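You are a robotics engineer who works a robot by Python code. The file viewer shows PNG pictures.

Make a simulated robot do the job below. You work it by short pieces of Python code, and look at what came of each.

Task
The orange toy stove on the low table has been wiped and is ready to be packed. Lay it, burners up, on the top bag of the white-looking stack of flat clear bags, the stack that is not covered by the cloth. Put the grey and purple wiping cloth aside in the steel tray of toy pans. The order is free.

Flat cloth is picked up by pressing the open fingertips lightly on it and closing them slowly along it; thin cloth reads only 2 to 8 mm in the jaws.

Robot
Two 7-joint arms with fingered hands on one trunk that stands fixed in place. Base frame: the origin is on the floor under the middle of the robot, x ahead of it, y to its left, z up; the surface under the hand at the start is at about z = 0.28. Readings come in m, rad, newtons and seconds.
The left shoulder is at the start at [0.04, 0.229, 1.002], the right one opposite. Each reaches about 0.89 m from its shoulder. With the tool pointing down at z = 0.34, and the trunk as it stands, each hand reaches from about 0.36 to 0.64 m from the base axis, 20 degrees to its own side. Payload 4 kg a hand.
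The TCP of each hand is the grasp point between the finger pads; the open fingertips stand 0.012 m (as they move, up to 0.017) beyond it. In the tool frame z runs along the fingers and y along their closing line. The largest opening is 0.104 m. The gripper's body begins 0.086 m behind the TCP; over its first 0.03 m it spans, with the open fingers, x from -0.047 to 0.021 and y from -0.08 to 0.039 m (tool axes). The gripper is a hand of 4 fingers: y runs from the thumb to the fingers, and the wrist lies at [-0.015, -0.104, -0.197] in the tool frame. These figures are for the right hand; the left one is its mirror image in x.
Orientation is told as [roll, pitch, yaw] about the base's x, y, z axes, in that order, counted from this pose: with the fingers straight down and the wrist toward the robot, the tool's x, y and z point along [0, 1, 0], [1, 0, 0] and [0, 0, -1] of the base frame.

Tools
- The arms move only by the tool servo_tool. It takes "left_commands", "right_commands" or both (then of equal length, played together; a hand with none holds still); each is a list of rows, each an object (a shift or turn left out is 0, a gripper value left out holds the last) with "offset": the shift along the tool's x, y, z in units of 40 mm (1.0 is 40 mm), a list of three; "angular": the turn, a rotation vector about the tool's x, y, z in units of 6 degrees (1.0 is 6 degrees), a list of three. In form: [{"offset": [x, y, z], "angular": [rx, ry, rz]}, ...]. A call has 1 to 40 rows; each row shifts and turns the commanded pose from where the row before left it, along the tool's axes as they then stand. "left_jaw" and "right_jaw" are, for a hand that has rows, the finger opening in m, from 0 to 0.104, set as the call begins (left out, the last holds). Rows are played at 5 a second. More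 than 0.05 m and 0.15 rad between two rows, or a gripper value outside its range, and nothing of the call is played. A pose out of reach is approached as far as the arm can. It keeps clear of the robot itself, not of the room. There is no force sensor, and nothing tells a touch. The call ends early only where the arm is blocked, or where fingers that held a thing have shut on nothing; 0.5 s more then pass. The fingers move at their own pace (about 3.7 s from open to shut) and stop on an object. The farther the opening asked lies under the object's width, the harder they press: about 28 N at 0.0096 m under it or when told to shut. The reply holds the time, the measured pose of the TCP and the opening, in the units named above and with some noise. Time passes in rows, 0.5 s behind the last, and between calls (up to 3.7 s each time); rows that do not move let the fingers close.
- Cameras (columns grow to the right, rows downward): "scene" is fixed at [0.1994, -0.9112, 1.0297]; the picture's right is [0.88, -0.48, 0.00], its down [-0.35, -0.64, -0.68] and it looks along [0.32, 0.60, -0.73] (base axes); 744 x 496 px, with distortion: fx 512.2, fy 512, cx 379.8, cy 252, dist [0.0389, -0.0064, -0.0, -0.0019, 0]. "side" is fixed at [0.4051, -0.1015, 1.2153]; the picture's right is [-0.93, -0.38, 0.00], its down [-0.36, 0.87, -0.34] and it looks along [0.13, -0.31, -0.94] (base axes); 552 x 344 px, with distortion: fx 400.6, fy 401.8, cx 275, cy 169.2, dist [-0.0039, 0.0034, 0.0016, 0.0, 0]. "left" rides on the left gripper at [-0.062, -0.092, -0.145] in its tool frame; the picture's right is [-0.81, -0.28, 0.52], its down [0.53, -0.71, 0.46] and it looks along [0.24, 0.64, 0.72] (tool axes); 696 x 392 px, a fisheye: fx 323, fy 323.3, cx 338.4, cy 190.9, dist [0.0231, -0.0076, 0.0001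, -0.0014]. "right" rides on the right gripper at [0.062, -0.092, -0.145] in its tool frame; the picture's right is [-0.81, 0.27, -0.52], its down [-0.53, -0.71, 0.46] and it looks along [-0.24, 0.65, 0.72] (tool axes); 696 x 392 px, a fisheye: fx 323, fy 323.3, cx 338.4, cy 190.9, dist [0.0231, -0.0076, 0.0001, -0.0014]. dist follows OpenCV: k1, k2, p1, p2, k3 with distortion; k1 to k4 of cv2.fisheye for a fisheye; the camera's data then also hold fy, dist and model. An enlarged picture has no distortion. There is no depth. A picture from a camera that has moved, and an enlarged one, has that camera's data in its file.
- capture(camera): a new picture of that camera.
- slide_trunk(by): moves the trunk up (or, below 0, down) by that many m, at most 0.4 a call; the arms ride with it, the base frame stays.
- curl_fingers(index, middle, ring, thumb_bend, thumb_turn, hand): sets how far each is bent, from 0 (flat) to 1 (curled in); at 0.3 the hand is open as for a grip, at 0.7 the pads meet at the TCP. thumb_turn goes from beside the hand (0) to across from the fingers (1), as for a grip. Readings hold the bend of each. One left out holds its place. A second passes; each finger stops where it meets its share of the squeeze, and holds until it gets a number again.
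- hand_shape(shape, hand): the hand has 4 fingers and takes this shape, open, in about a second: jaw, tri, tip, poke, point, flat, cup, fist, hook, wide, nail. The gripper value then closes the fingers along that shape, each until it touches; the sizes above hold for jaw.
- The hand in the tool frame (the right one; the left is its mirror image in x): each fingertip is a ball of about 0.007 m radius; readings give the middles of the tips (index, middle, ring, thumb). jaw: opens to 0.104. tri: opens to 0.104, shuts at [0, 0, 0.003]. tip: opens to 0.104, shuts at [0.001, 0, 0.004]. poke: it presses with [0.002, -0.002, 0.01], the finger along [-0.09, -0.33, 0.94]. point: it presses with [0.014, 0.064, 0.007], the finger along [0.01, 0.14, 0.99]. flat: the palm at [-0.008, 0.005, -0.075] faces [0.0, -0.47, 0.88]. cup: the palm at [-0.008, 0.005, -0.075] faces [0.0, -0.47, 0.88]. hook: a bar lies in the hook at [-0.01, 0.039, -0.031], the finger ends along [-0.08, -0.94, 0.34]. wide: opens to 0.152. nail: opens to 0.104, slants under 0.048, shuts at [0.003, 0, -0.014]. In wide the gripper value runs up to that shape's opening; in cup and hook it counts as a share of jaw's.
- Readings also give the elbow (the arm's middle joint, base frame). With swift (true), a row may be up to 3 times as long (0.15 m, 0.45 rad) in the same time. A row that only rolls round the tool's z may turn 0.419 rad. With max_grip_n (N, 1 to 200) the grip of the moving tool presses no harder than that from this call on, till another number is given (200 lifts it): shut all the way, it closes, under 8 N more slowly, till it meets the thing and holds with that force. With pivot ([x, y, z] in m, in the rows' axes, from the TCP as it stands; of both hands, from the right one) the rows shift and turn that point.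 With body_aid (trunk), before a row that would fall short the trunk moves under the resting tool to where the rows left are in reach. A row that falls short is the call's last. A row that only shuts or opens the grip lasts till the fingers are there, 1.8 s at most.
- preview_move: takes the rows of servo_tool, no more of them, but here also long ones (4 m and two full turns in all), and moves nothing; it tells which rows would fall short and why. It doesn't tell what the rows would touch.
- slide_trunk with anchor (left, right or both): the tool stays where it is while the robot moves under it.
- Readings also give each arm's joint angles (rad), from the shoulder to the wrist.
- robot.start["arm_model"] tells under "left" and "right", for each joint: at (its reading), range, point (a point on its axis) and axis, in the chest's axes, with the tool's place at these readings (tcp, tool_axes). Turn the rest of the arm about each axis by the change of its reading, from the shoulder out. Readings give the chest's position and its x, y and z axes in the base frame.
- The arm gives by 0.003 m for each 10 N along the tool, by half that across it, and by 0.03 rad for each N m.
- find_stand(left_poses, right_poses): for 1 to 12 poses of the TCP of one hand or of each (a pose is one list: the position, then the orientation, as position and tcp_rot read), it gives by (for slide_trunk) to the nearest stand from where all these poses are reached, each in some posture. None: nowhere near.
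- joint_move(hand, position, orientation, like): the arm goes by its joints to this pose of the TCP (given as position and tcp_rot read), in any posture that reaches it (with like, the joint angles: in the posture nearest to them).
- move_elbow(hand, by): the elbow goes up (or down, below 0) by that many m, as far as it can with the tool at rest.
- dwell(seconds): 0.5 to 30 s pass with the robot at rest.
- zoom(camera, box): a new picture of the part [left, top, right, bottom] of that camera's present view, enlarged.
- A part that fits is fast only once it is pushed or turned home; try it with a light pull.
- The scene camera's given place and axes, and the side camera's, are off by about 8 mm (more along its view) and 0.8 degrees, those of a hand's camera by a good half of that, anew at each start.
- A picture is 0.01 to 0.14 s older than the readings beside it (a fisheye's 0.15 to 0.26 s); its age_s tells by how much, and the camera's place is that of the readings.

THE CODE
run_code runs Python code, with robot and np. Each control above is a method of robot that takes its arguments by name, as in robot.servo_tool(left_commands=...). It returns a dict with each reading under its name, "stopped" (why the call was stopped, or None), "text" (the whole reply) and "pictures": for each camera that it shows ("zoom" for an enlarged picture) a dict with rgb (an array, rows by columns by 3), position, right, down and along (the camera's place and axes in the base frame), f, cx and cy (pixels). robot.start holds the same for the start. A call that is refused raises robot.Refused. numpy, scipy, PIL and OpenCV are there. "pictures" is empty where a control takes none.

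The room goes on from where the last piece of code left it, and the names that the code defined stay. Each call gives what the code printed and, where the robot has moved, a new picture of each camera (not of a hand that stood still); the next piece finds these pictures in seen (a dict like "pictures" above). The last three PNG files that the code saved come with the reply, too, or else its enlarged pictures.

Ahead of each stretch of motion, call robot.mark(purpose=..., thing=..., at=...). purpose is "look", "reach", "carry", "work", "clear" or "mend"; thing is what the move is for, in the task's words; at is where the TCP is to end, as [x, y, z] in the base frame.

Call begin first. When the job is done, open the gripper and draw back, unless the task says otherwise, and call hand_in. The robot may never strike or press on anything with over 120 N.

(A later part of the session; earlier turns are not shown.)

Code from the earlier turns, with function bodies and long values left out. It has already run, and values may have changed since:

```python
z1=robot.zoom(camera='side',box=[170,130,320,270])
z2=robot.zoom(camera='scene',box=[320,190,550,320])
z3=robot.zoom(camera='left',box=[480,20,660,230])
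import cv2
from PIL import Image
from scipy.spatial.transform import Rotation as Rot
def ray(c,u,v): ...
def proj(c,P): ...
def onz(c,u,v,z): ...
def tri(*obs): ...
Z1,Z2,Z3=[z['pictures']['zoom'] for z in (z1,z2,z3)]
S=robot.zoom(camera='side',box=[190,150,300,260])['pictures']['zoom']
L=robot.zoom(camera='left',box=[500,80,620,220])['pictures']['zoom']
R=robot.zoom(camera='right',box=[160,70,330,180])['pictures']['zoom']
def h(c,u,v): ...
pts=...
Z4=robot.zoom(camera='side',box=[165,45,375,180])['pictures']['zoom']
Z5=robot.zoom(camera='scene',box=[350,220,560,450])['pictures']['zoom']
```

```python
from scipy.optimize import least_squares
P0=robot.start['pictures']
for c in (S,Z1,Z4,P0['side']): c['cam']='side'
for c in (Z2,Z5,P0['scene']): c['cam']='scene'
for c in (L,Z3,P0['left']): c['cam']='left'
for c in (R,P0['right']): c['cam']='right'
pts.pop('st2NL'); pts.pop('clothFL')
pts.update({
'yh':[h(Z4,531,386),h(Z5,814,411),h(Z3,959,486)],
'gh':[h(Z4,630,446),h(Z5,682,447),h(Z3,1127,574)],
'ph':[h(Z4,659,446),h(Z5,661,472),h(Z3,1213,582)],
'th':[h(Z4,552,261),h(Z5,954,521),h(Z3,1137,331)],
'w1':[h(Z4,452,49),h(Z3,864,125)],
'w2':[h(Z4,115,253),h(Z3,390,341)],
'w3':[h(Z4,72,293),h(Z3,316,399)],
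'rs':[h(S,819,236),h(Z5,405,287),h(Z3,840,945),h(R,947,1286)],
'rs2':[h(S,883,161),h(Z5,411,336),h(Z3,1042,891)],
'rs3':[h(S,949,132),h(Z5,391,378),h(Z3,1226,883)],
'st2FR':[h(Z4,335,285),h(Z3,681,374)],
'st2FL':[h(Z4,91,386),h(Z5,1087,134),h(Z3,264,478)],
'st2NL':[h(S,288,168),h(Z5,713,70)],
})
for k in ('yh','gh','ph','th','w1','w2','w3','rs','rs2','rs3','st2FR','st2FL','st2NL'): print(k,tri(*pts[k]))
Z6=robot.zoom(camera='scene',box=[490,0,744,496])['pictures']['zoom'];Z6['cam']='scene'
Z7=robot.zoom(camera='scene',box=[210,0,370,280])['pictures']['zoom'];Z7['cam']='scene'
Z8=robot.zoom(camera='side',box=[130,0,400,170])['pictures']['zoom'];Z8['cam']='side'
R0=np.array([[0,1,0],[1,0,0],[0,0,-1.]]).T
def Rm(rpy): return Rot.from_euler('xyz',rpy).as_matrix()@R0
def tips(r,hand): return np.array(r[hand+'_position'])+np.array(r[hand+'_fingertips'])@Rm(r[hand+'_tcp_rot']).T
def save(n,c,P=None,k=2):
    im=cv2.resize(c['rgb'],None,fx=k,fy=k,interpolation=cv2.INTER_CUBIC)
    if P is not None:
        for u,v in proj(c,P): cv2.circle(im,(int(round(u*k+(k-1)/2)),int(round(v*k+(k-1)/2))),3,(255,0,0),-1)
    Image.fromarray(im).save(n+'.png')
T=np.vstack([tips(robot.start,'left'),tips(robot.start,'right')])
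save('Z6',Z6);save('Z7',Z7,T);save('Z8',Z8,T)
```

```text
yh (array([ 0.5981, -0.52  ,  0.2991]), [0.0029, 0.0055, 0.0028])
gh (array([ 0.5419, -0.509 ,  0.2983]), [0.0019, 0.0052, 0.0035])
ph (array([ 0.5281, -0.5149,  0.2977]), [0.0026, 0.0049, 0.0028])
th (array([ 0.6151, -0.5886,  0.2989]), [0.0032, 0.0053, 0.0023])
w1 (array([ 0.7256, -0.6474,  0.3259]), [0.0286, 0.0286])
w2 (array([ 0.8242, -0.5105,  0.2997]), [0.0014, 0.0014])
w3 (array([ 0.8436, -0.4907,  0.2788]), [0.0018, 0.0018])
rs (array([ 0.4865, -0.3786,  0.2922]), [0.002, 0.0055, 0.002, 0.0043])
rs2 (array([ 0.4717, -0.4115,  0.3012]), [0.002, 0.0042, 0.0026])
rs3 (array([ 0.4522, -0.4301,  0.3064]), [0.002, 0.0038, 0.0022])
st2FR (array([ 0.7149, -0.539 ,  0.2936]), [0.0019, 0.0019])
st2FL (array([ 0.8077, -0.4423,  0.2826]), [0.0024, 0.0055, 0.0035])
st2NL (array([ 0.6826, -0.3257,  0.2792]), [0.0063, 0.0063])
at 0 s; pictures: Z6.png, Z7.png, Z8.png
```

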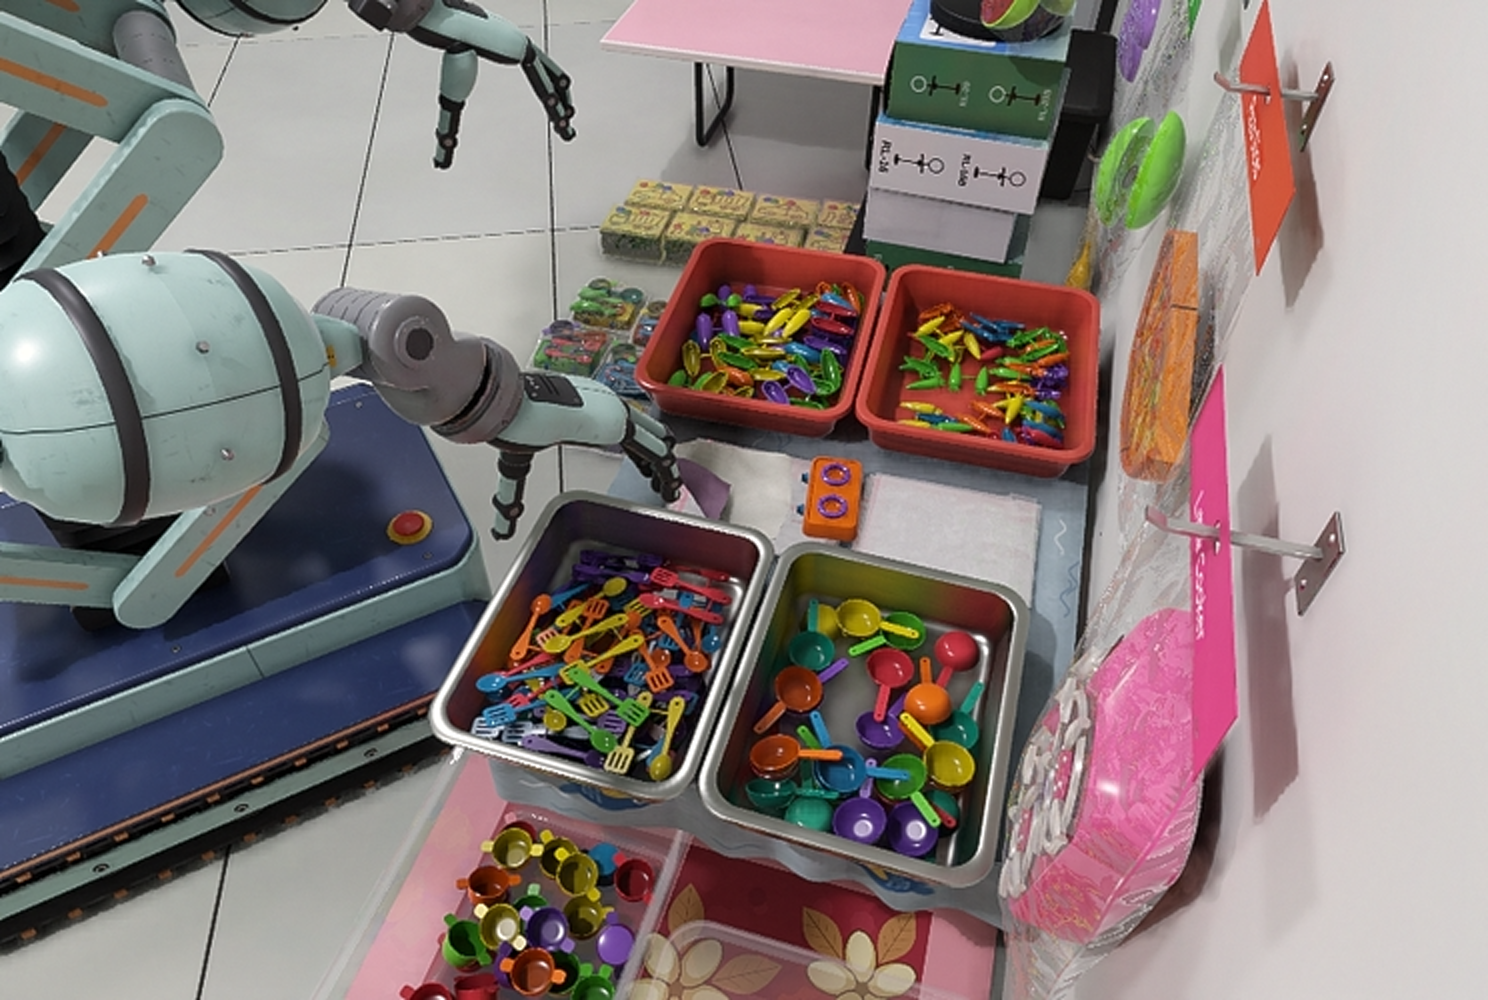

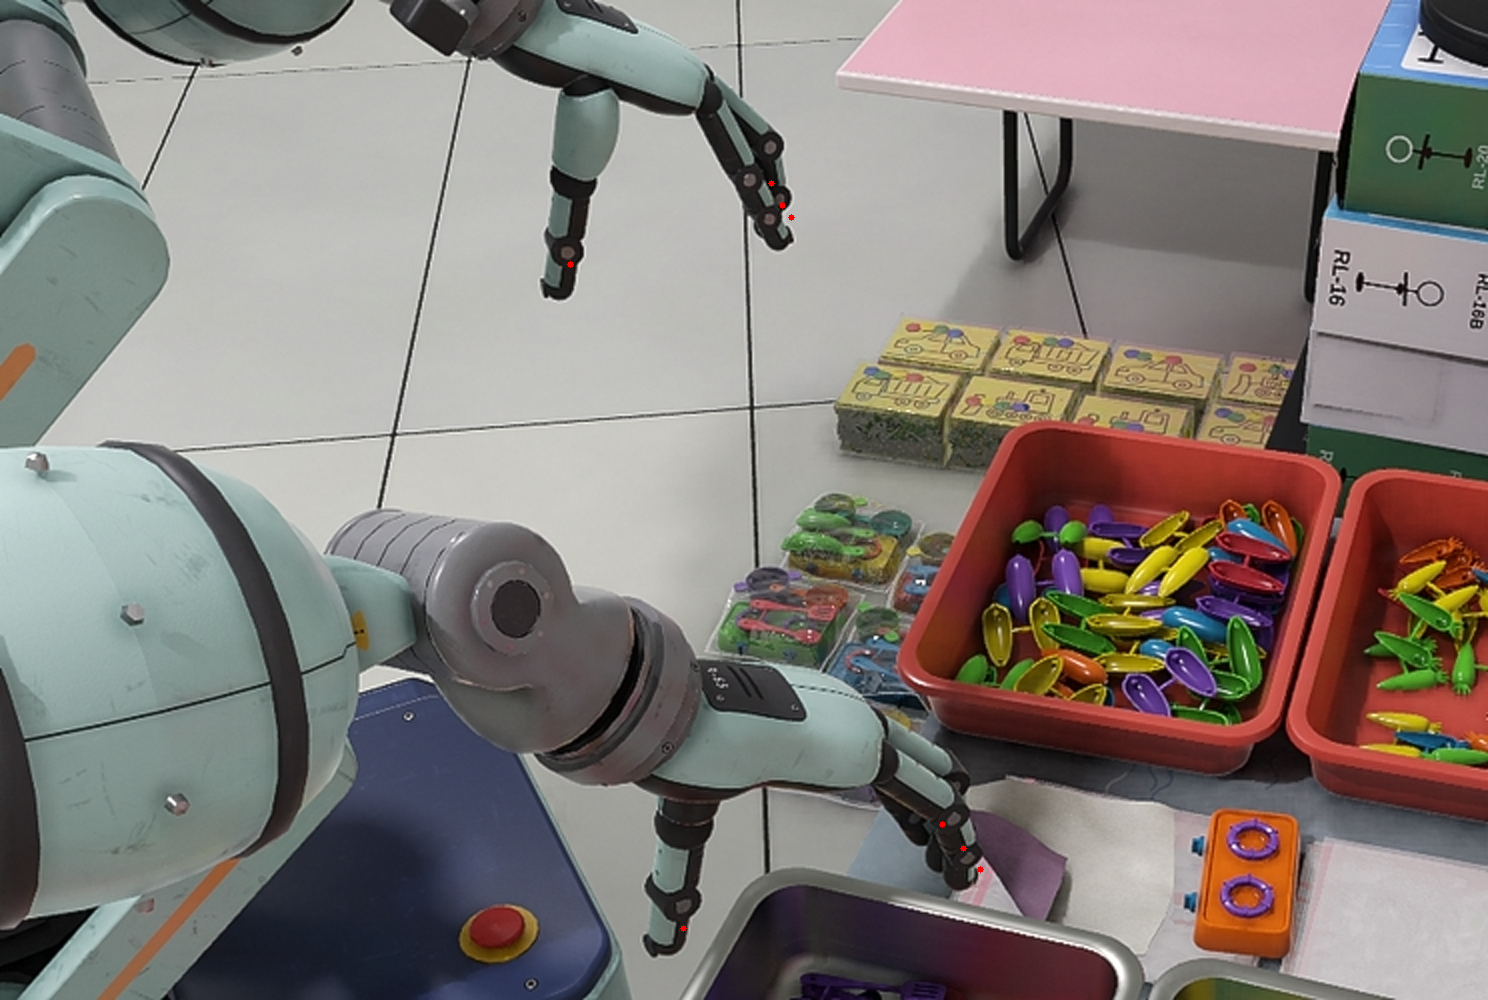

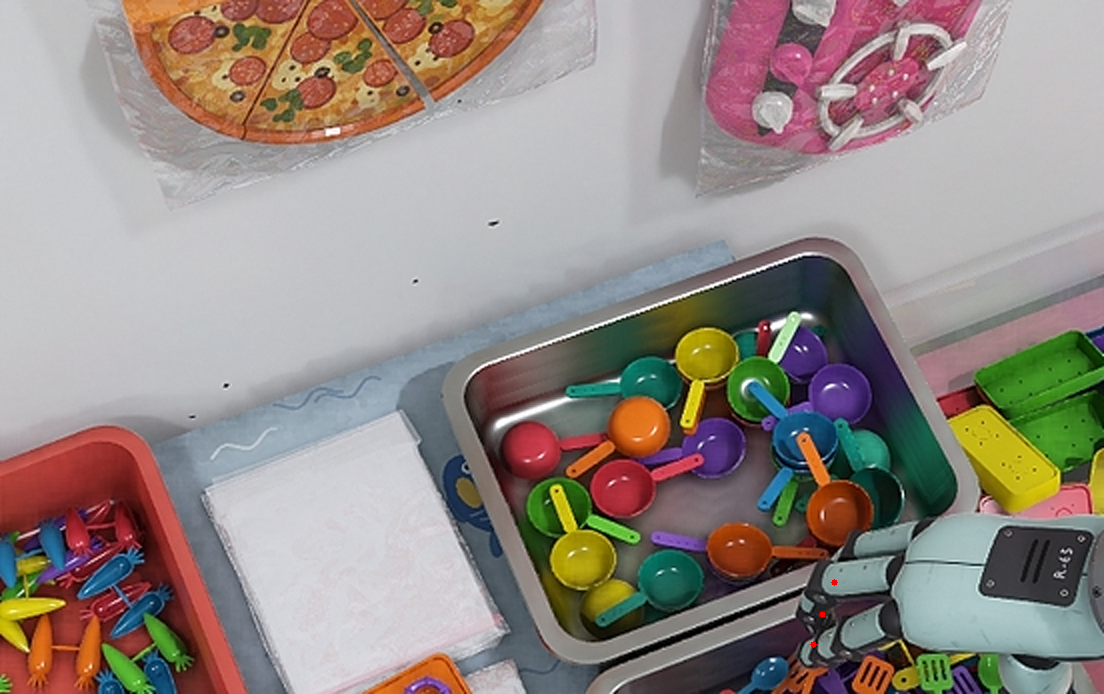

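```python
pts['w1']=[h(Z4,354,122),h(Z3,864,125)]
print(tri(*pts['w1']))
known=[(h(Z7,561,288),T[3]),(h(Z7,779,238),T[0]),(h(Z7,668,942),T[7]),(h(Z7,962,878),T[6])]
cams=['scene','side','left','right']
def adj(c,x):
    r=Rot.from_rotvec(x[3:]).as_matrix(); d=dict(c)
    B=np.stack([c['right'],c['down'],c['along']],1)
    d['position']=np.array(c['position'])+B@x[:3]
    B=B@r
    d['right'],d['down'],d['along']=B.T
    return d
def bundle():
    keys=list(pts)
    x0=np.concatenate([np.zeros(24)]+[tri(*pts[k])[0] for k in keys])
    def res(x):
        X={n:x[6*i:6*i+6] for i,n in enumerate(cams)};out=[]
        for n in cams:
            s=1 if n in('scene','side') else .55
            out+=list(X[n][:3]/(np.array([.004,.004,.007])*s))+list(X[n][3:]/(.008*s))
        def e(o,P,s):
            c,u,v=o; oo,d=ray(adj(c,X[c['cam']]),u,v); w=P-oo
            return list(np.cross(d,w)/s)
        for j,k in enumerate(keys):
            for o in pts[k]: out+=e(o,x[24+3*j:27+3*j],.0007)
        for o,P in known: out+=e(o,P,.0015)
        return np.array(out)
    sol=least_squares(res,x0,loss='soft_l1')
    X={n:sol.x[6*i:6*i+6] for i,n in enumerate(cams)}
    return X,sol
X,sol=bundle()
A=lambda c: adj(c,X[c['cam']])
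for n in cams: print(n,X[n])
for k,o in pts.items(): print(k,tri(*[(A(c),u,v) for c,u,v in o]))
def ortho(c,z,x0=.25,x1=.9,y0=-.85,y1=-.1,ppm=1600,P=None):
    xs=np.arange(x1,x0,-1/ppm);ys=np.arange(y1,y0,-1/ppm)
    XX,YY=np.meshgrid(xs,ys,indexing='ij')
    uv=proj(c,np.stack([XX.ravel(),YY.ravel(),np.full(XX.size,z)],1)).reshape(*XX.shape,2).astype(np.float32)
    im=cv2.remap(c['rgb'],uv[...,0],uv[...,1],cv2.INTER_CUBIC)
    for x in np.arange(np.ceil(x0/.05)*.05,x1,.05):
        r=int((x1-x)*ppm);cv2.line(im,(0,r),(im.shape[1],r),(0,255,255),1);cv2.putText(im,'%.2f'%x,(2,r-2),0,.5,(255,255,0),1)
    for y in np.arange(np.ceil(y0/.05)*.05,y1,.05):
        r=int((y1-y)*ppm);cv2.line(im,(r,0),(r,im.shape[0]),(0,255,255),1);cv2.putText(im,'%.2f'%y,(r+2,14),0,.5,(255,255,0),1)
    if P is not None:
        for p in P: cv2.circle(im,(int((y1-p[1])*ppm),int((x1-p[0])*ppm)),int(.007*ppm),(255,0,0),2)
    return im
Image.fromarray(ortho(A(P0['side']),.292)).save('o1.png')
Image.fromarray(ortho(A(S),.309,.44,.72,-.45,-.15,3500)).save('o2.png')
save('o3',A(P0['right']),T[4:])
```

```text
(array([ 0.7299, -0.6045,  0.3381]), [0.0009, 0.0009])
scene [ 0.0053  0.0001 -0.01    0.0071  0.0023  0.0023]
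side [ 0.0001 -0.0008  0.0057  0.0031 -0.0002  0.0007]
left [ 0.0002 -0.0004 -0.0003  0.0013  0.     -0.0031]
right [-0.0005  0.0004  0.0057 -0.001  -0.0008 -0.    ]
burnL (array([ 0.6434, -0.3293,  0.3103]), [0.0001, 0.0002, 0.0002, 0.0001])
burnR (array([ 0.6172, -0.3641,  0.3098]), [0.0005, 0.0001, 0.0003, 0.0002])
knobL (array([ 0.6175, -0.309 ,  0.2977]), [0.0002, 0.0002, 0.0002])
knobR (array([ 0.591 , -0.3436,  0.2977]), [0.0002, 0.0002, 0.0002])
clothtip (array([ 0.5532, -0.2783,  0.2936]), [0.0007, 0.0005, 0.0005, 0.0005])
clothNL (array([ 0.5332, -0.1913,  0.2871]), [0.0001, 0.0002, 0.0003])
clothfoldN (array([ 0.511 , -0.2124,  0.2951]), [0.0002, 0.0003, 0.0005])
clothfoldR (array([ 0.508 , -0.329 ,  0.3019]), [0.0008, 0.0008, 0.0003])
st1FR (array([ 0.5853, -0.4138,  0.2906]), [0.0004, 0.0004, 0.0001])
st1NL (array([ 0.5579, -0.1956,  0.2892]), [0.0002, 0.0004, 0.0004])
st1NR (array([ 0.4631, -0.2929,  0.2946]), [0.0001, 0.0001])
st2NR (array([ 0.5941, -0.4299,  0.2893]), [0.0003, 0.0003])
yh (array([ 0.6016, -0.522 ,  0.3024]), [0.0002, 0.0003, 0.0001])
gh (array([ 0.5453, -0.5107,  0.3018]), [0.0006, 0.0004, 0.0009])
ph (array([ 0.5316, -0.5165,  0.3011]), [0.0004, 0.0002, 0.0003])
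th (array([ 0.6188, -0.591 ,  0.3017]), [0.0002, 0.0002, 0.0])
w1 (array([ 0.7306, -0.6057,  0.3405]), [0.0001, 0.0001])
w2 (array([ 0.8245, -0.512 ,  0.3022]), [0.0, 0.0])
w3 (array([ 0.8439, -0.4924,  0.2813]), [0.0003, 0.0003])
rs (array([ 0.489 , -0.3798,  0.2951]), [0.0015, 0.001, 0.0004, 0.0004])
rs2 (array([ 0.4749, -0.4126,  0.3058]), [0.0004, 0.0004, 0.0006])
rs3 (array([ 0.4555, -0.4311,  0.3108]), [0.0005, 0.0005, 0.0008])
st2FR (array([ 0.7161, -0.5411,  0.2952]), [0.0008, 0.0008])
st2FL (array([ 0.8114, -0.4448,  0.2864]), [0.003, 0.0014, 0.0024])
st2NL (array([ 0.6851, -0.3292,  0.2893]), [0.0018, 0.0018])
at 0 s; pictures: o1.png, o2.png, o3.png
```

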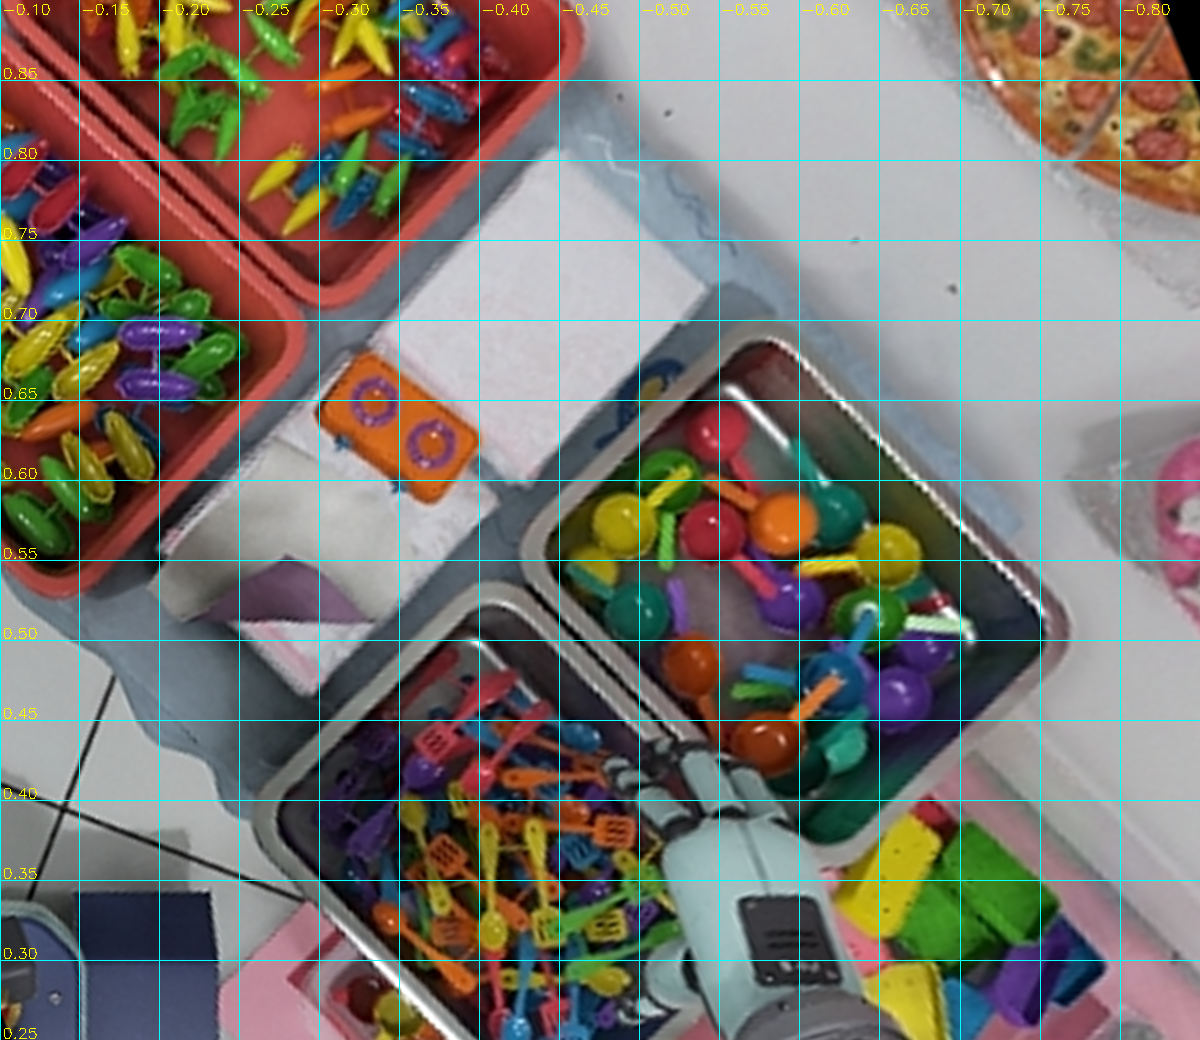

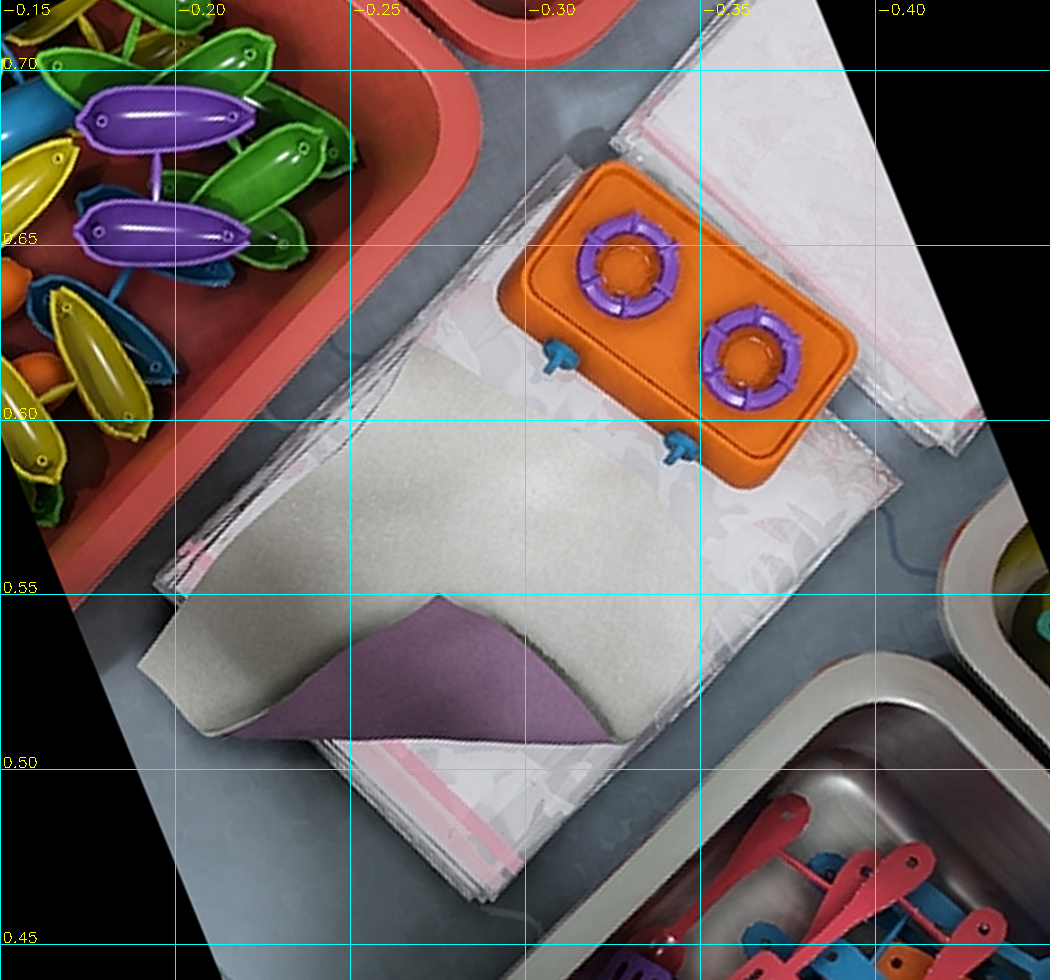

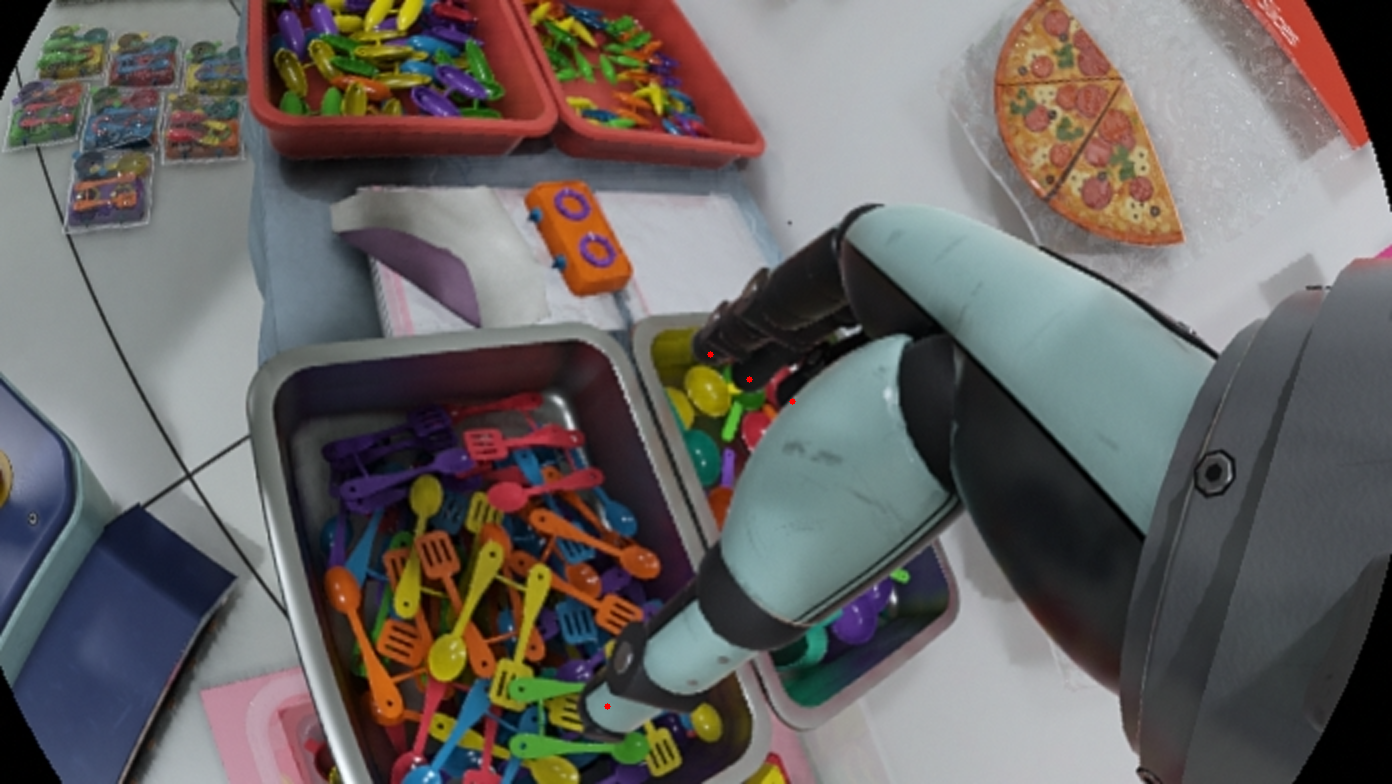

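```python
aS,aL,aR,aZ2,aZ3,aZ4,aZ5,aZ6,aZ8=[A(c) for c in (S,L,R,Z2,Z3,Z4,Z5,Z6,Z8)]
aPr=A(P0['right'])
print('pizza',tri(h(aZ8,433,108),h(aPr,1047,199)),tri(h(aZ8,245,139),h(aPr,996,84)))
print('pink burner',tri(h(aZ8,886,85),h(aZ6,1048,815)))
print('table marks',tri(h(aZ4,98,346),h(aZ3,311,441),h(aZ5,1127,167)),tri(h(aZ4,176,309),h(aZ3,430,410),h(aZ5,1129,238)))
ims=[]
for z in (.345,.355,.365):
    a=ortho(A(P0['side']),z,.25,.9,-.8,.15,900);b=ortho(A(P0['scene']),z,.25,.9,-.8,.15,900)
    ims.append(cv2.addWeighted(a,.5,b,.5,0))
Image.fromarray(np.vstack(ims)).save('o1.png')
ims=[np.hstack([ortho(c,z,.56,.70,-.42,-.27,3200) for c in (aL,aR,aZ2)]) for z in (.308,.290)]
Image.fromarray(np.vstack(ims)).save('o2.png')
y=np.radians(-37)
for ps in ([[.63,-.347,.309,0,0,y]],[[.70,-.435,.308,0,0,y]],[[.69,-.425,.308,0,0,y]],[[.55,-.28,.30,0,0,-.3]],[[.53,-.56,.37,0,0,y]],[[.63,-.347,.309,0,0,y],[.70,-.435,.305,0,0,y],[.55,-.28,.30,0,0,-.3],[.53,-.56,.37,0,0,y],[.54,-.4,.48,0,0,y]]):
    print(robot.find_stand(right_poses=ps)['text'])
```

```text
pizza (array([ 0.6913, -0.5893,  0.5363]), [0.0002, 0.0002]) (array([ 0.7601, -0.5236,  0.556 ]), [0.0, 0.0])
pink burner (array([ 0.498 , -0.7541,  0.4654]), [0.006, 0.006])
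table marks (array([ 0.8163, -0.4687,  0.2852]), [0.0002, 0.0002, 0.0001]) (array([ 0.7885, -0.5024,  0.2855]), [0.0006, 0.0006, 0.0001])
by: -0.2
by: None
by: None
by: -0.2
by: -0.2
by: None
at 0 s; pictures: scene, side, o1.png, o2.png
```

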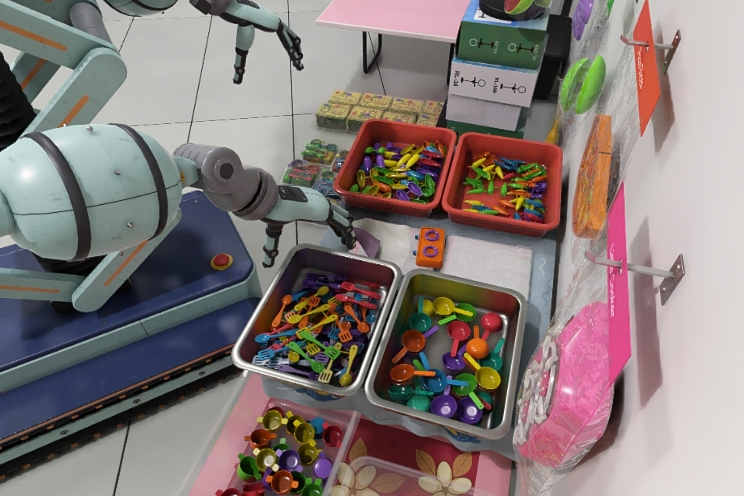

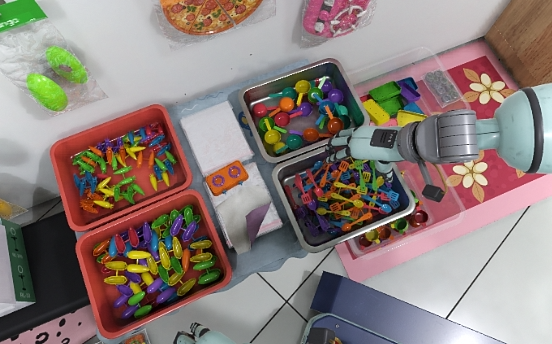

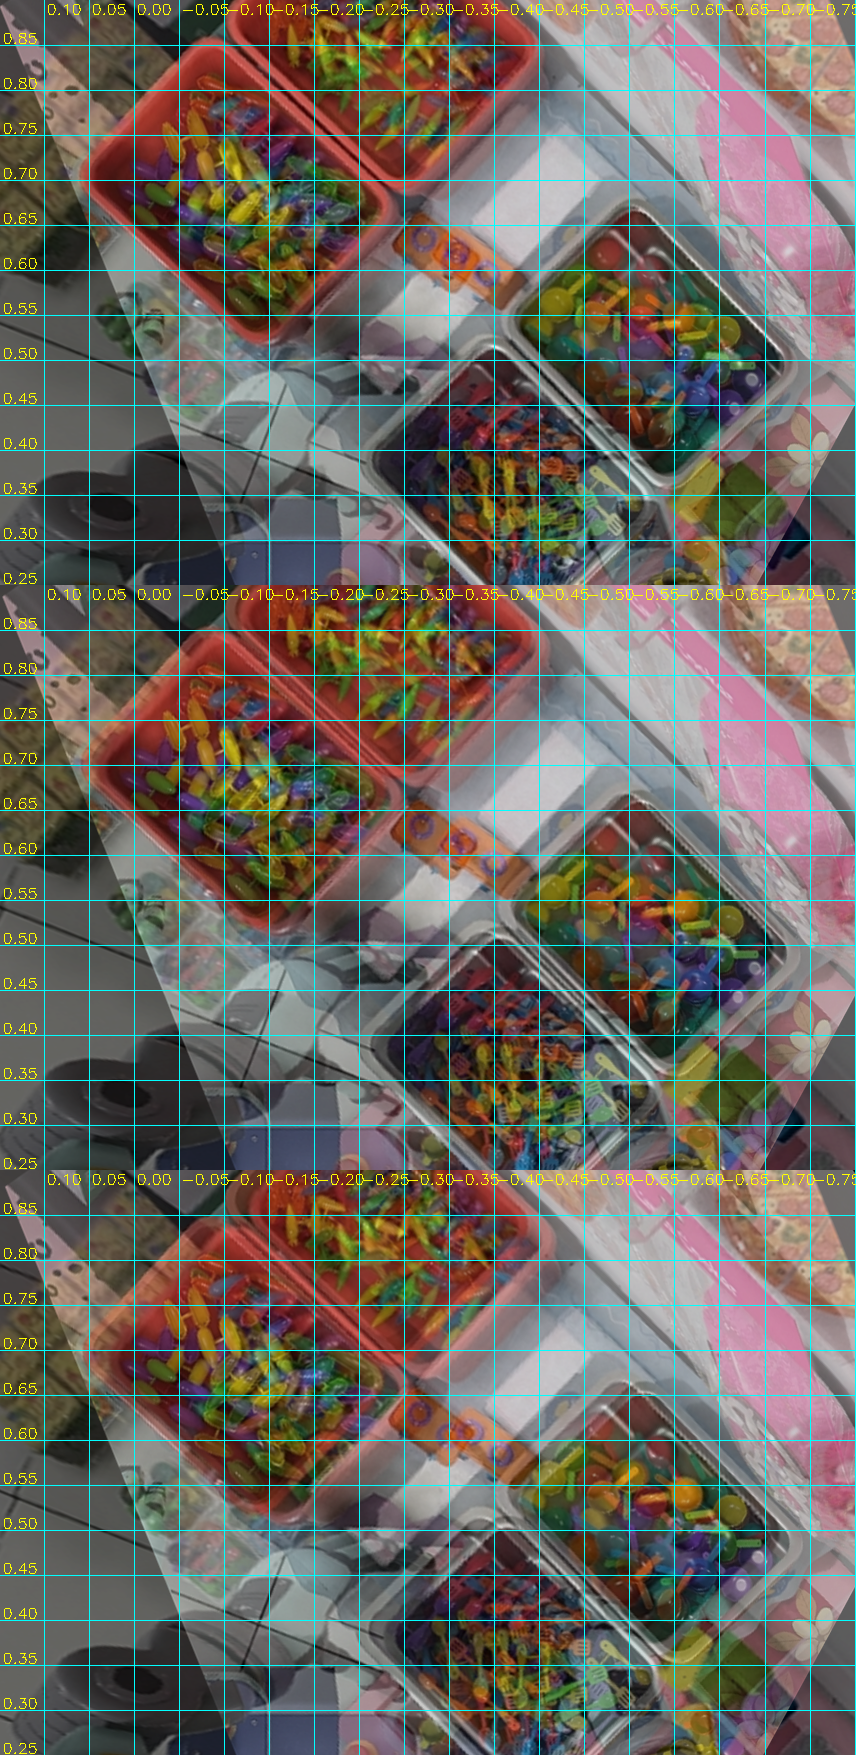

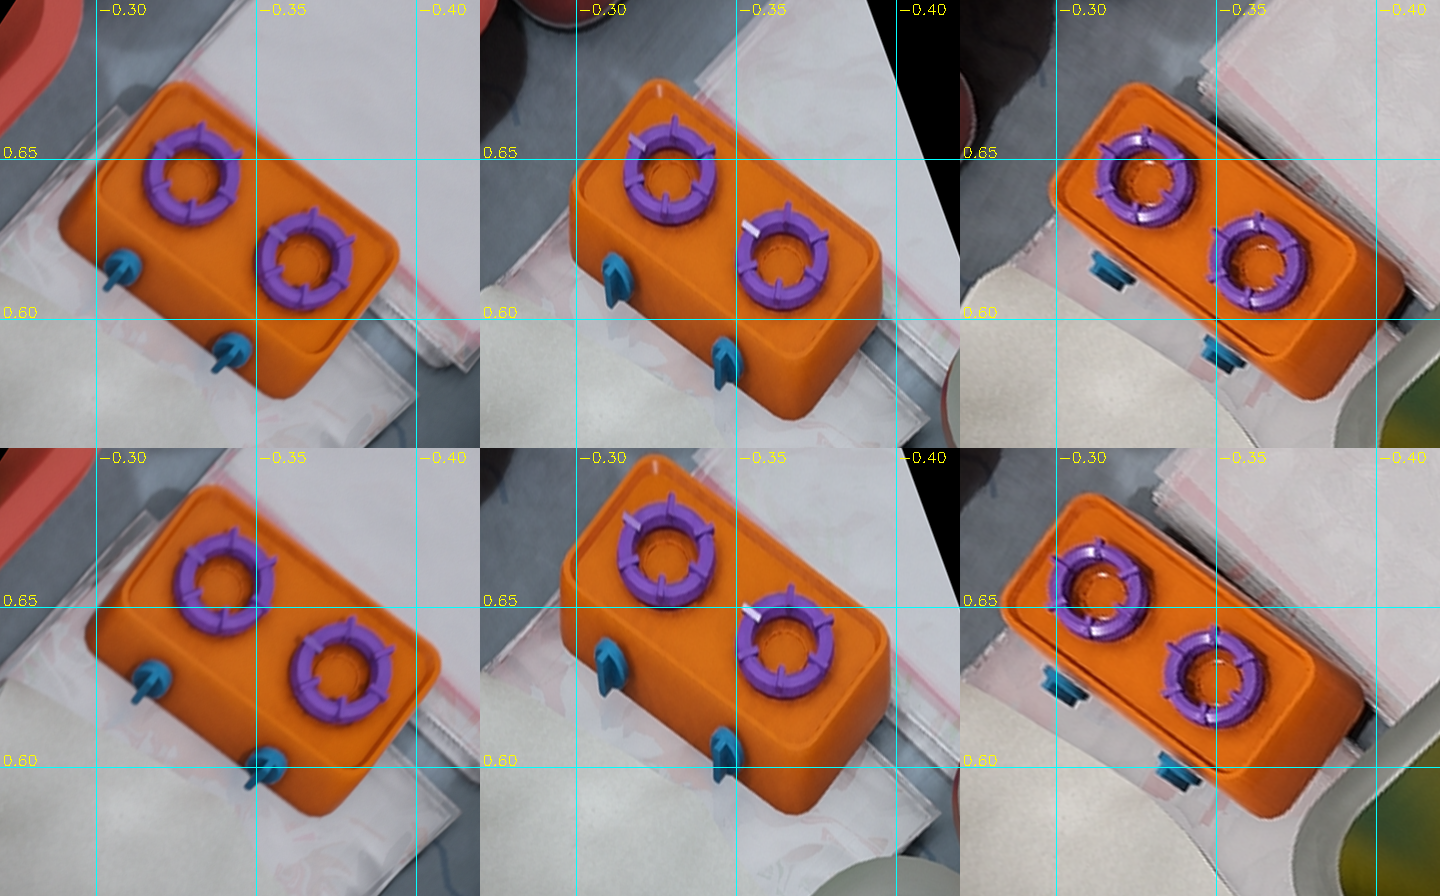

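```python
def rpy(yaw,tilt,roll=0): return [float(np.radians(roll)),float(np.radians(-tilt)),float(np.radians(yaw))]
print(Rm(rpy(-37,15)))
am=robot.start['arm_model']['right']
def fk(q,chest,ax,am=am):
    Rr=np.eye(3);t=np.zeros(3);Ps=[]
    for i in range(7):
        a=np.array(am['axis'][i]);p=np.array(am['point'][i]);Ps.append(Rr@p+t)
        r=Rot.from_rotvec(a/np.linalg.norm(a)*(q[i]-am['at'][i])).as_matrix()
        t=t+Rr@(p-r@p);Rr=Rr@r
    C=np.array(ax).T
    return chest+C@(Rr@np.array(am['tcp'])+t),C@Rr@np.array(am['tool_axes']).T,chest+np.array(Ps)@C.T
ch=np.array(robot.start['chest position']);cax=robot.start['chest axes']
print(fk(robot.start['right_joint angles'],ch,cax))
for e in (.035,.2,.3,.4,.5,.7):
    q=np.array(am['at']);q[3]=e;Ps=fk(q,ch,cax)[2];print(e,np.linalg.norm(Ps[5]-Ps[1]))
sh=np.array([.04,-.229,.80])
for p in ([.703,-.437,.305],[.693,-.425,.305],[.683,-.415,.305],[.673,-.405,.305]):
    for t in (0,8,14,20,27):
        o=rpy(-37,t);w=p+Rm(o)@[-.015,-.104,-.197]
        print(p,t,round(np.linalg.norm(w-sh),4),robot.find_stand(right_poses=[p+o])['text'])
```

```text
[[ 0.6018  0.7714  0.2067]
 [ 0.7986 -0.5813 -0.1558]
 [ 0.      0.2588 -0.9659]]
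(array([ 0.3501, -0.4107,  0.4944]), array([[-0.0013,  0.9999,  0.0109],
       [ 1.    ,  0.0014, -0.0003],
       [-0.0003,  0.0109, -0.9999]]), array([[ 0.0398, -0.1585,  1.0024],
       [ 0.0399, -0.2295,  1.0024],
       [ 0.008 , -0.3119,  0.9488],
       [-0.0406, -0.5035,  0.8075],
       [ 0.0508, -0.4938,  0.756 ],
       [ 0.2436, -0.4258,  0.6905],
       [ 0.2771, -0.4258,  0.6469]]))
0.035 0.6609542481161427
0.2 0.66277116437729
0.3 0.6616817767097105
0.4 0.6589416562513081
0.5 0.654557693306615
0.7 0.6409064463389184
[0.703, -0.437, 0.305] 0 0.663 by: None
[0.703, -0.437, 0.305] 8 0.649 by: None
[0.703, -0.437, 0.305] 14 0.6418 by: None
[0.703, -0.437, 0.305] 20 0.6376 by: None
[0.703, -0.437, 0.305] 27 0.6366 by: None
[0.693, -0.425, 0.305] 0 0.6516 by: None
[0.693, -0.425, 0.305] 8 0.638 by: None
[0.693, -0.425, 0.305] 14 0.6311 by: None
[0.693, -0.425, 0.305] 20 0.6272 by: -0.2
[0.693, -0.425, 0.305] 27 0.6266 by: -0.2
[0.683, -0.415, 0.305] 0 0.6408 by: None
[0.683, -0.415, 0.305] 8 0.6276 by: -0.2
[0.683, -0.415, 0.305] 14 0.621 by: -0.2
[0.683, -0.415, 0.305] 20 0.6174 by: -0.2
[0.683, -0.415, 0.305] 27 0.6172 by: -0.2
[0.673, -0.405, 0.305] 0 0.6302 by: None
[0.673, -0.405, 0.305] 8 0.6173 by: -0.2
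[0.673, -0.405, 0.305] 14 0.611 by: -0.2
[0.673, -0.405, 0.305] 20 0.6078 by: -0.2
[0.673, -0.405, 0.305] 27 0.608 by: -0.2
at 0 s; pictures: scene, side
```

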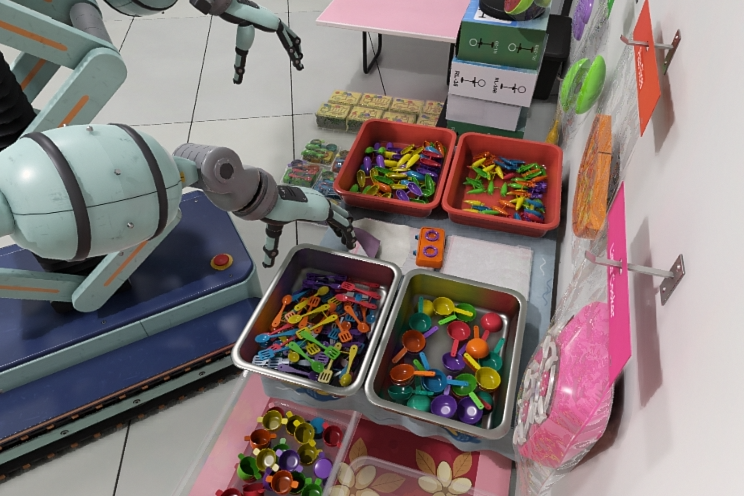

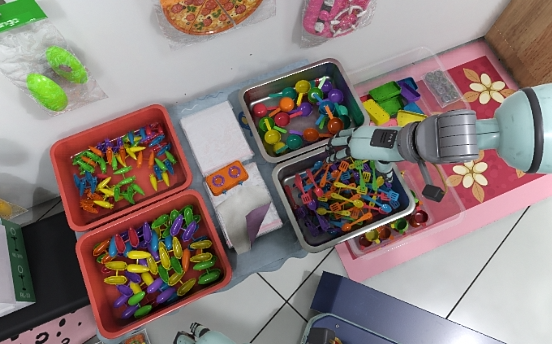

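```python
from scipy.spatial.transform import Slerp
from scipy.interpolate import PchipInterpolator
def rows_from(poses):
    out=[]
    for (p0,Ra),(p1,Rb) in zip(poses[:-1],poses[1:]):
        out.append({'offset':(Ra.T@(np.array(p1)-p0)/.04).tolist(),'angular':(Rot.from_matrix(Ra.T@Rb).as_rotvec()/np.radians(6)).tolist()})
    return out
def path(way,step=.03,n=None,ease=True):
    P=np.array([w[0] for w in way],float);Rs=Rot.from_matrix([w[1] for w in way])
    d=np.maximum(np.linalg.norm(np.diff(P,axis=0),axis=1),(Rs[:-1].inv()*Rs[1:]).magnitude()*.3)+1e-6
    s=np.r_[0,np.cumsum(d)];n=n or int(np.ceil(s[-1]/step))
    u=np.linspace(0,1,n+1)
    if ease: u=.4*u+.6*(3*u**2-2*u**3)
    u=np.clip(u*s[-1],0,s[-1])
    return list(zip(PchipInterpolator(s,P)(u),Slerp(s,Rs)(u).as_matrix()))
cur=(np.array(robot.start['right_position']),Rm(robot.start['right_tcp_rot']))
for p in ([.703,-.437],[.695,-.430],[.688,-.424],[.681,-.418],[.673,-.411]):
  for t in (0,3):
    Rt=Rm(rpy(-40,t))
    r=robot.preview_move(right_commands=rows_from(path([cur,([.63,-.347,.56],Rm(rpy(-37,t))),(p+[.55],Rt),(p+[.308+.205],Rt)])))
    print(p,t,r['text'])
```

```text
[0.703, -0.437] 0 every row is in reach
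right fingertips at the last pose, as now bent (base frame): [[0.75, -0.469, 0.512], [0.739, -0.483, 0.511], [0.729, -0.496, 0.515], [0.656, -0.399, 0.513]]
[0.703, -0.437] 3 every row is in reach
right fingertips at the last pose, as now bent (base frame): [[0.75, -0.469, 0.515], [0.74, -0.483, 0.514], [0.728, -0.496, 0.518], [0.656, -0.398, 0.509]]
[0.695, -0.43] 0 every row is in reach
right fingertips at the last pose, as now bent (base frame): [[0.742, -0.462, 0.512], [0.731, -0.476, 0.511], [0.721, -0.489, 0.515], [0.648, -0.391, 0.513]]
[0.695, -0.43] 3 every row is in reach
right fingertips at the last pose, as now bent (base frame): [[0.742, -0.462, 0.515], [0.732, -0.476, 0.514], [0.72, -0.489, 0.518], [0.648, -0.392, 0.509]]
[0.688, -0.424] 0 every row is in reach
right fingertips at the last pose, as now bent (base frame): [[0.734, -0.456, 0.512], [0.724, -0.47, 0.511], [0.713, -0.483, 0.515], [0.641, -0.385, 0.513]]
[0.688, -0.424] 3 every row is in reach
right fingertips at the last pose, as now bent (base frame): [[0.735, -0.456, 0.515], [0.724, -0.47, 0.514], [0.713, -0.483, 0.518], [0.641, -0.386, 0.51]]
[0.681, -0.418] 0 every row is in reach
right fingertips at the last pose, as now bent (base frame): [[0.728, -0.45, 0.512], [0.717, -0.464, 0.511], [0.707, -0.477, 0.515], [0.634, -0.38, 0.513]]
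[0.681, -0.418] 3 every row is in reach
right fingertips at the last pose, as now bent (base frame): [[0.728, -0.45, 0.515], [0.717, -0.464, 0.514], [0.706, -0.477, 0.518], [0.634, -0.38, 0.509]]
[0.673, -0.411] 0 every row is in reach
right fingertips at the last pose, as now bent (base frame): [[0.719, -0.443, 0.512], [0.709, -0.457, 0.511], [0.698, -0.47, 0.515], [0.626, -0.372, 0.513]]
[0.673, -0.411] 3 every row is in reach
right fingertips at the last pose, as now bent (base frame): [[0.72, -0.443, 0.515], [0.709, -0.457, 0.514], [0.698, -0.47, 0.518], [0.626, -0.373, 0.51]]
at 0 s; pictures: scene, side
```

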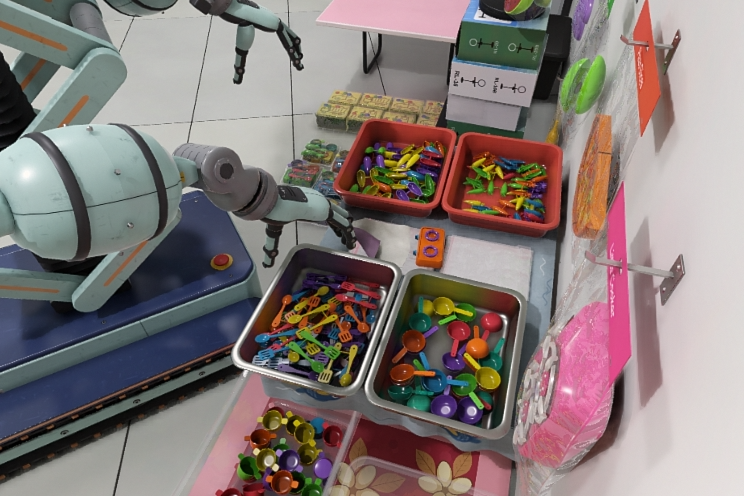

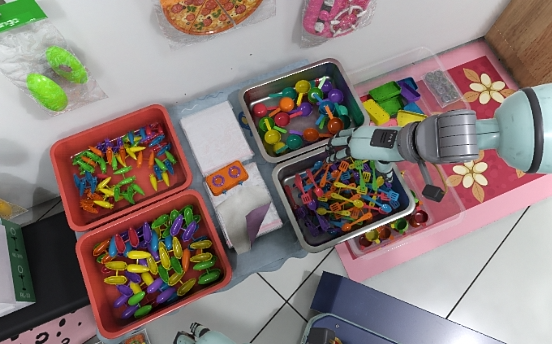

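```python
Rs_=Rm(rpy(-37,0))
cmd=(cur[0].copy(),cur[1].copy())
def show(r):
    for k in ('stopped','t','right_position','right_tcp_rot','right_width','right_bend','right_fingertips','right_joint angles','right_elbow','left_position','chest position','trunk travel left (down, up)'): print(k,r.get(k))
    print('tips',tips(r,'right'))
def go(way,step=.03,n=None,ease=True,**kw):
    global cmd,last
    ps=path([cmd]+way,step,n,ease)
    last=robot.servo_tool(right_commands=rows_from(ps),**kw)
    cmd=ps[-1];show(last);return last
robot.mark(purpose='reach',thing='orange toy stove',at=[.630,-.347,.36])
r=go([([.629,-.346,.565],Rs_)],right_jaw=.072)
if not r['stopped']:
    by=max(r['trunk travel left (down, up)'][0]+.002,-.21)
    last=robot.slide_trunk(by=by);show(last)
```

```text
stopped None
t 3.1
right_position [0.6275, -0.3474, 0.5658]
right_tcp_rot [-0.004, -0.001, -0.648]
right_width 0.0727
right_bend [0.42, 0.42, 0.42, 0.42, 0.99]
right_fingertips [[0.0062, 0.0432, 0.0043], [-0.0113, 0.0426, 0.0038], [-0.0273, 0.0436, 0.0], [0.0001, -0.0427, 0.0032]]
right_joint angles [0.48, 0.37, -0.284, 1.412, -0.026, -1.347, 0.859]
right_elbow [0.2172, -0.3429, 0.7267]
left_position [0.4508, -0.0365, 0.5724]
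chest position [0.0133, -0.0006, 1.0021]
trunk travel left (down, up) [-0.207, 0.3]
tips [[ 0.6657 -0.3685  0.5615]
 [ 0.6546 -0.3821  0.5621]
 [ 0.6458 -0.3955  0.566 ]
 [ 0.5935 -0.3216  0.5626]]
stopped None
t 4.0
right_position [0.6274, -0.3452, 0.5618]
right_tcp_rot [-0.004, -0.001, -0.648]
right_width 0.0727
right_bend [0.42, 0.42, 0.42, 0.42, 0.99]
right_fingertips [[0.0062, 0.0432, 0.0043], [-0.0113, 0.0426, 0.0038], [-0.0273, 0.0436, 0.0], [0.0001, -0.0427, 0.0032]]
right_joint angles [0.483, 0.38, -0.3, 1.41, -0.014, -1.347, 0.871]
right_elbow [0.217, -0.3478, 0.7237]
left_position [0.4501, -0.0384, 0.568]
chest position [0.0132, -0.0002, 0.9971]
trunk travel left (down, up) [-0.202, 0.305]
tips [[ 0.6656 -0.3663  0.5575]
 [ 0.6545 -0.3799  0.5581]
 [ 0.6457 -0.3933  0.562 ]
 [ 0.5934 -0.3194  0.5586]]
at 4 s; pictures: scene, right, left, side
```

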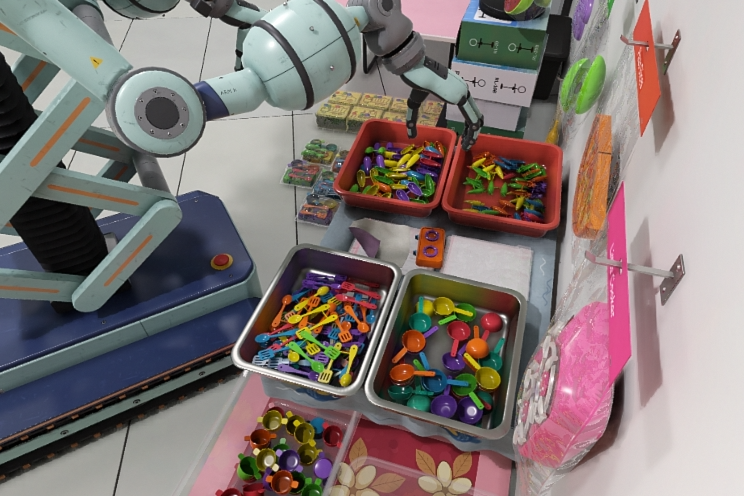

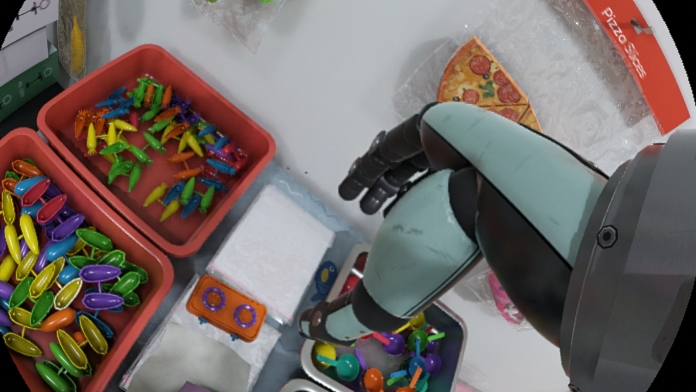

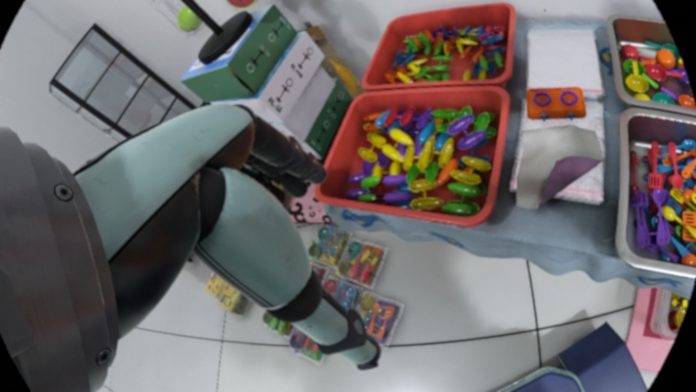

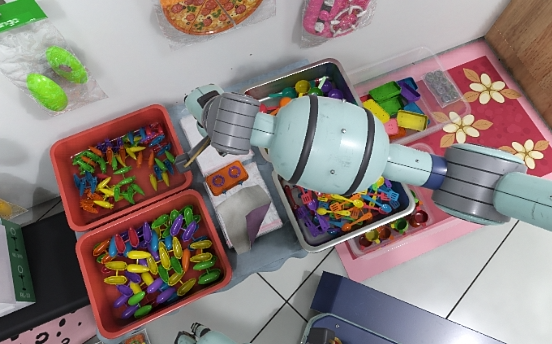

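```python
print(by);print(last['text'])
Q=robot.zoom(camera='scene',box=[0,0,420,300])['pictures']['zoom']
R2=robot.zoom(camera='right',box=[150,180,350,380])['pictures']['zoom'];R2['cam']='right'
```

```text
-0.205
t: 4.0
left_position: [0.4501, -0.0384, 0.568]
left_tcp_rot: [-0.002, 0.001, 0.001]
left_width: 0.1038
left_shape: jaw
left_bend: [0.3, 0.3, 0.3, 0.3, 0.97]
left_fingertips: [[-0.0056, 0.0576, 0.0028], [0.0109, 0.0592, 0.0037], [0.0277, 0.0606, -0.0007], [0.0002, -0.0589, 0.0023]]
left_joint angles: [0.368, 0.101, -0.969, 1.834, -0.18, -1.587, 0.96]
left_elbow: [0.1794, 0.2398, 0.6832]
left hand out of reach, approached as far as the arm can: row 1 (row 1: the arm would meet the robot's body; short by 0.2 m and 0.0 rad)
right_position: [0.6274, -0.3452, 0.5618]
right_tcp_rot: [-0.004, -0.001, -0.648]
right_width: 0.0727
right_shape: jaw
right_bend: [0.42, 0.42, 0.42, 0.42, 0.99]
right_fingertips: [[0.0062, 0.0432, 0.0043], [-0.0113, 0.0426, 0.0038], [-0.0273, 0.0436, 0.0], [0.0001, -0.0427, 0.0032]]
right_joint angles: [0.483, 0.38, -0.3, 1.41, -0.014, -1.347, 0.871]
right_elbow: [0.217, -0.3478, 0.7237]
trunk travel left (down, up): [-0.202, 0.305]
chest position: [0.0132, -0.0002, 0.9971]
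chest axes: [[0.9999, 0.0001, -0.0134], [-0.0001, 1.0, -0.0001], [0.0134, 0.0001, 0.9999]]
at 4 s; pictures: 055_zoom.png, 056_zoom.png
```

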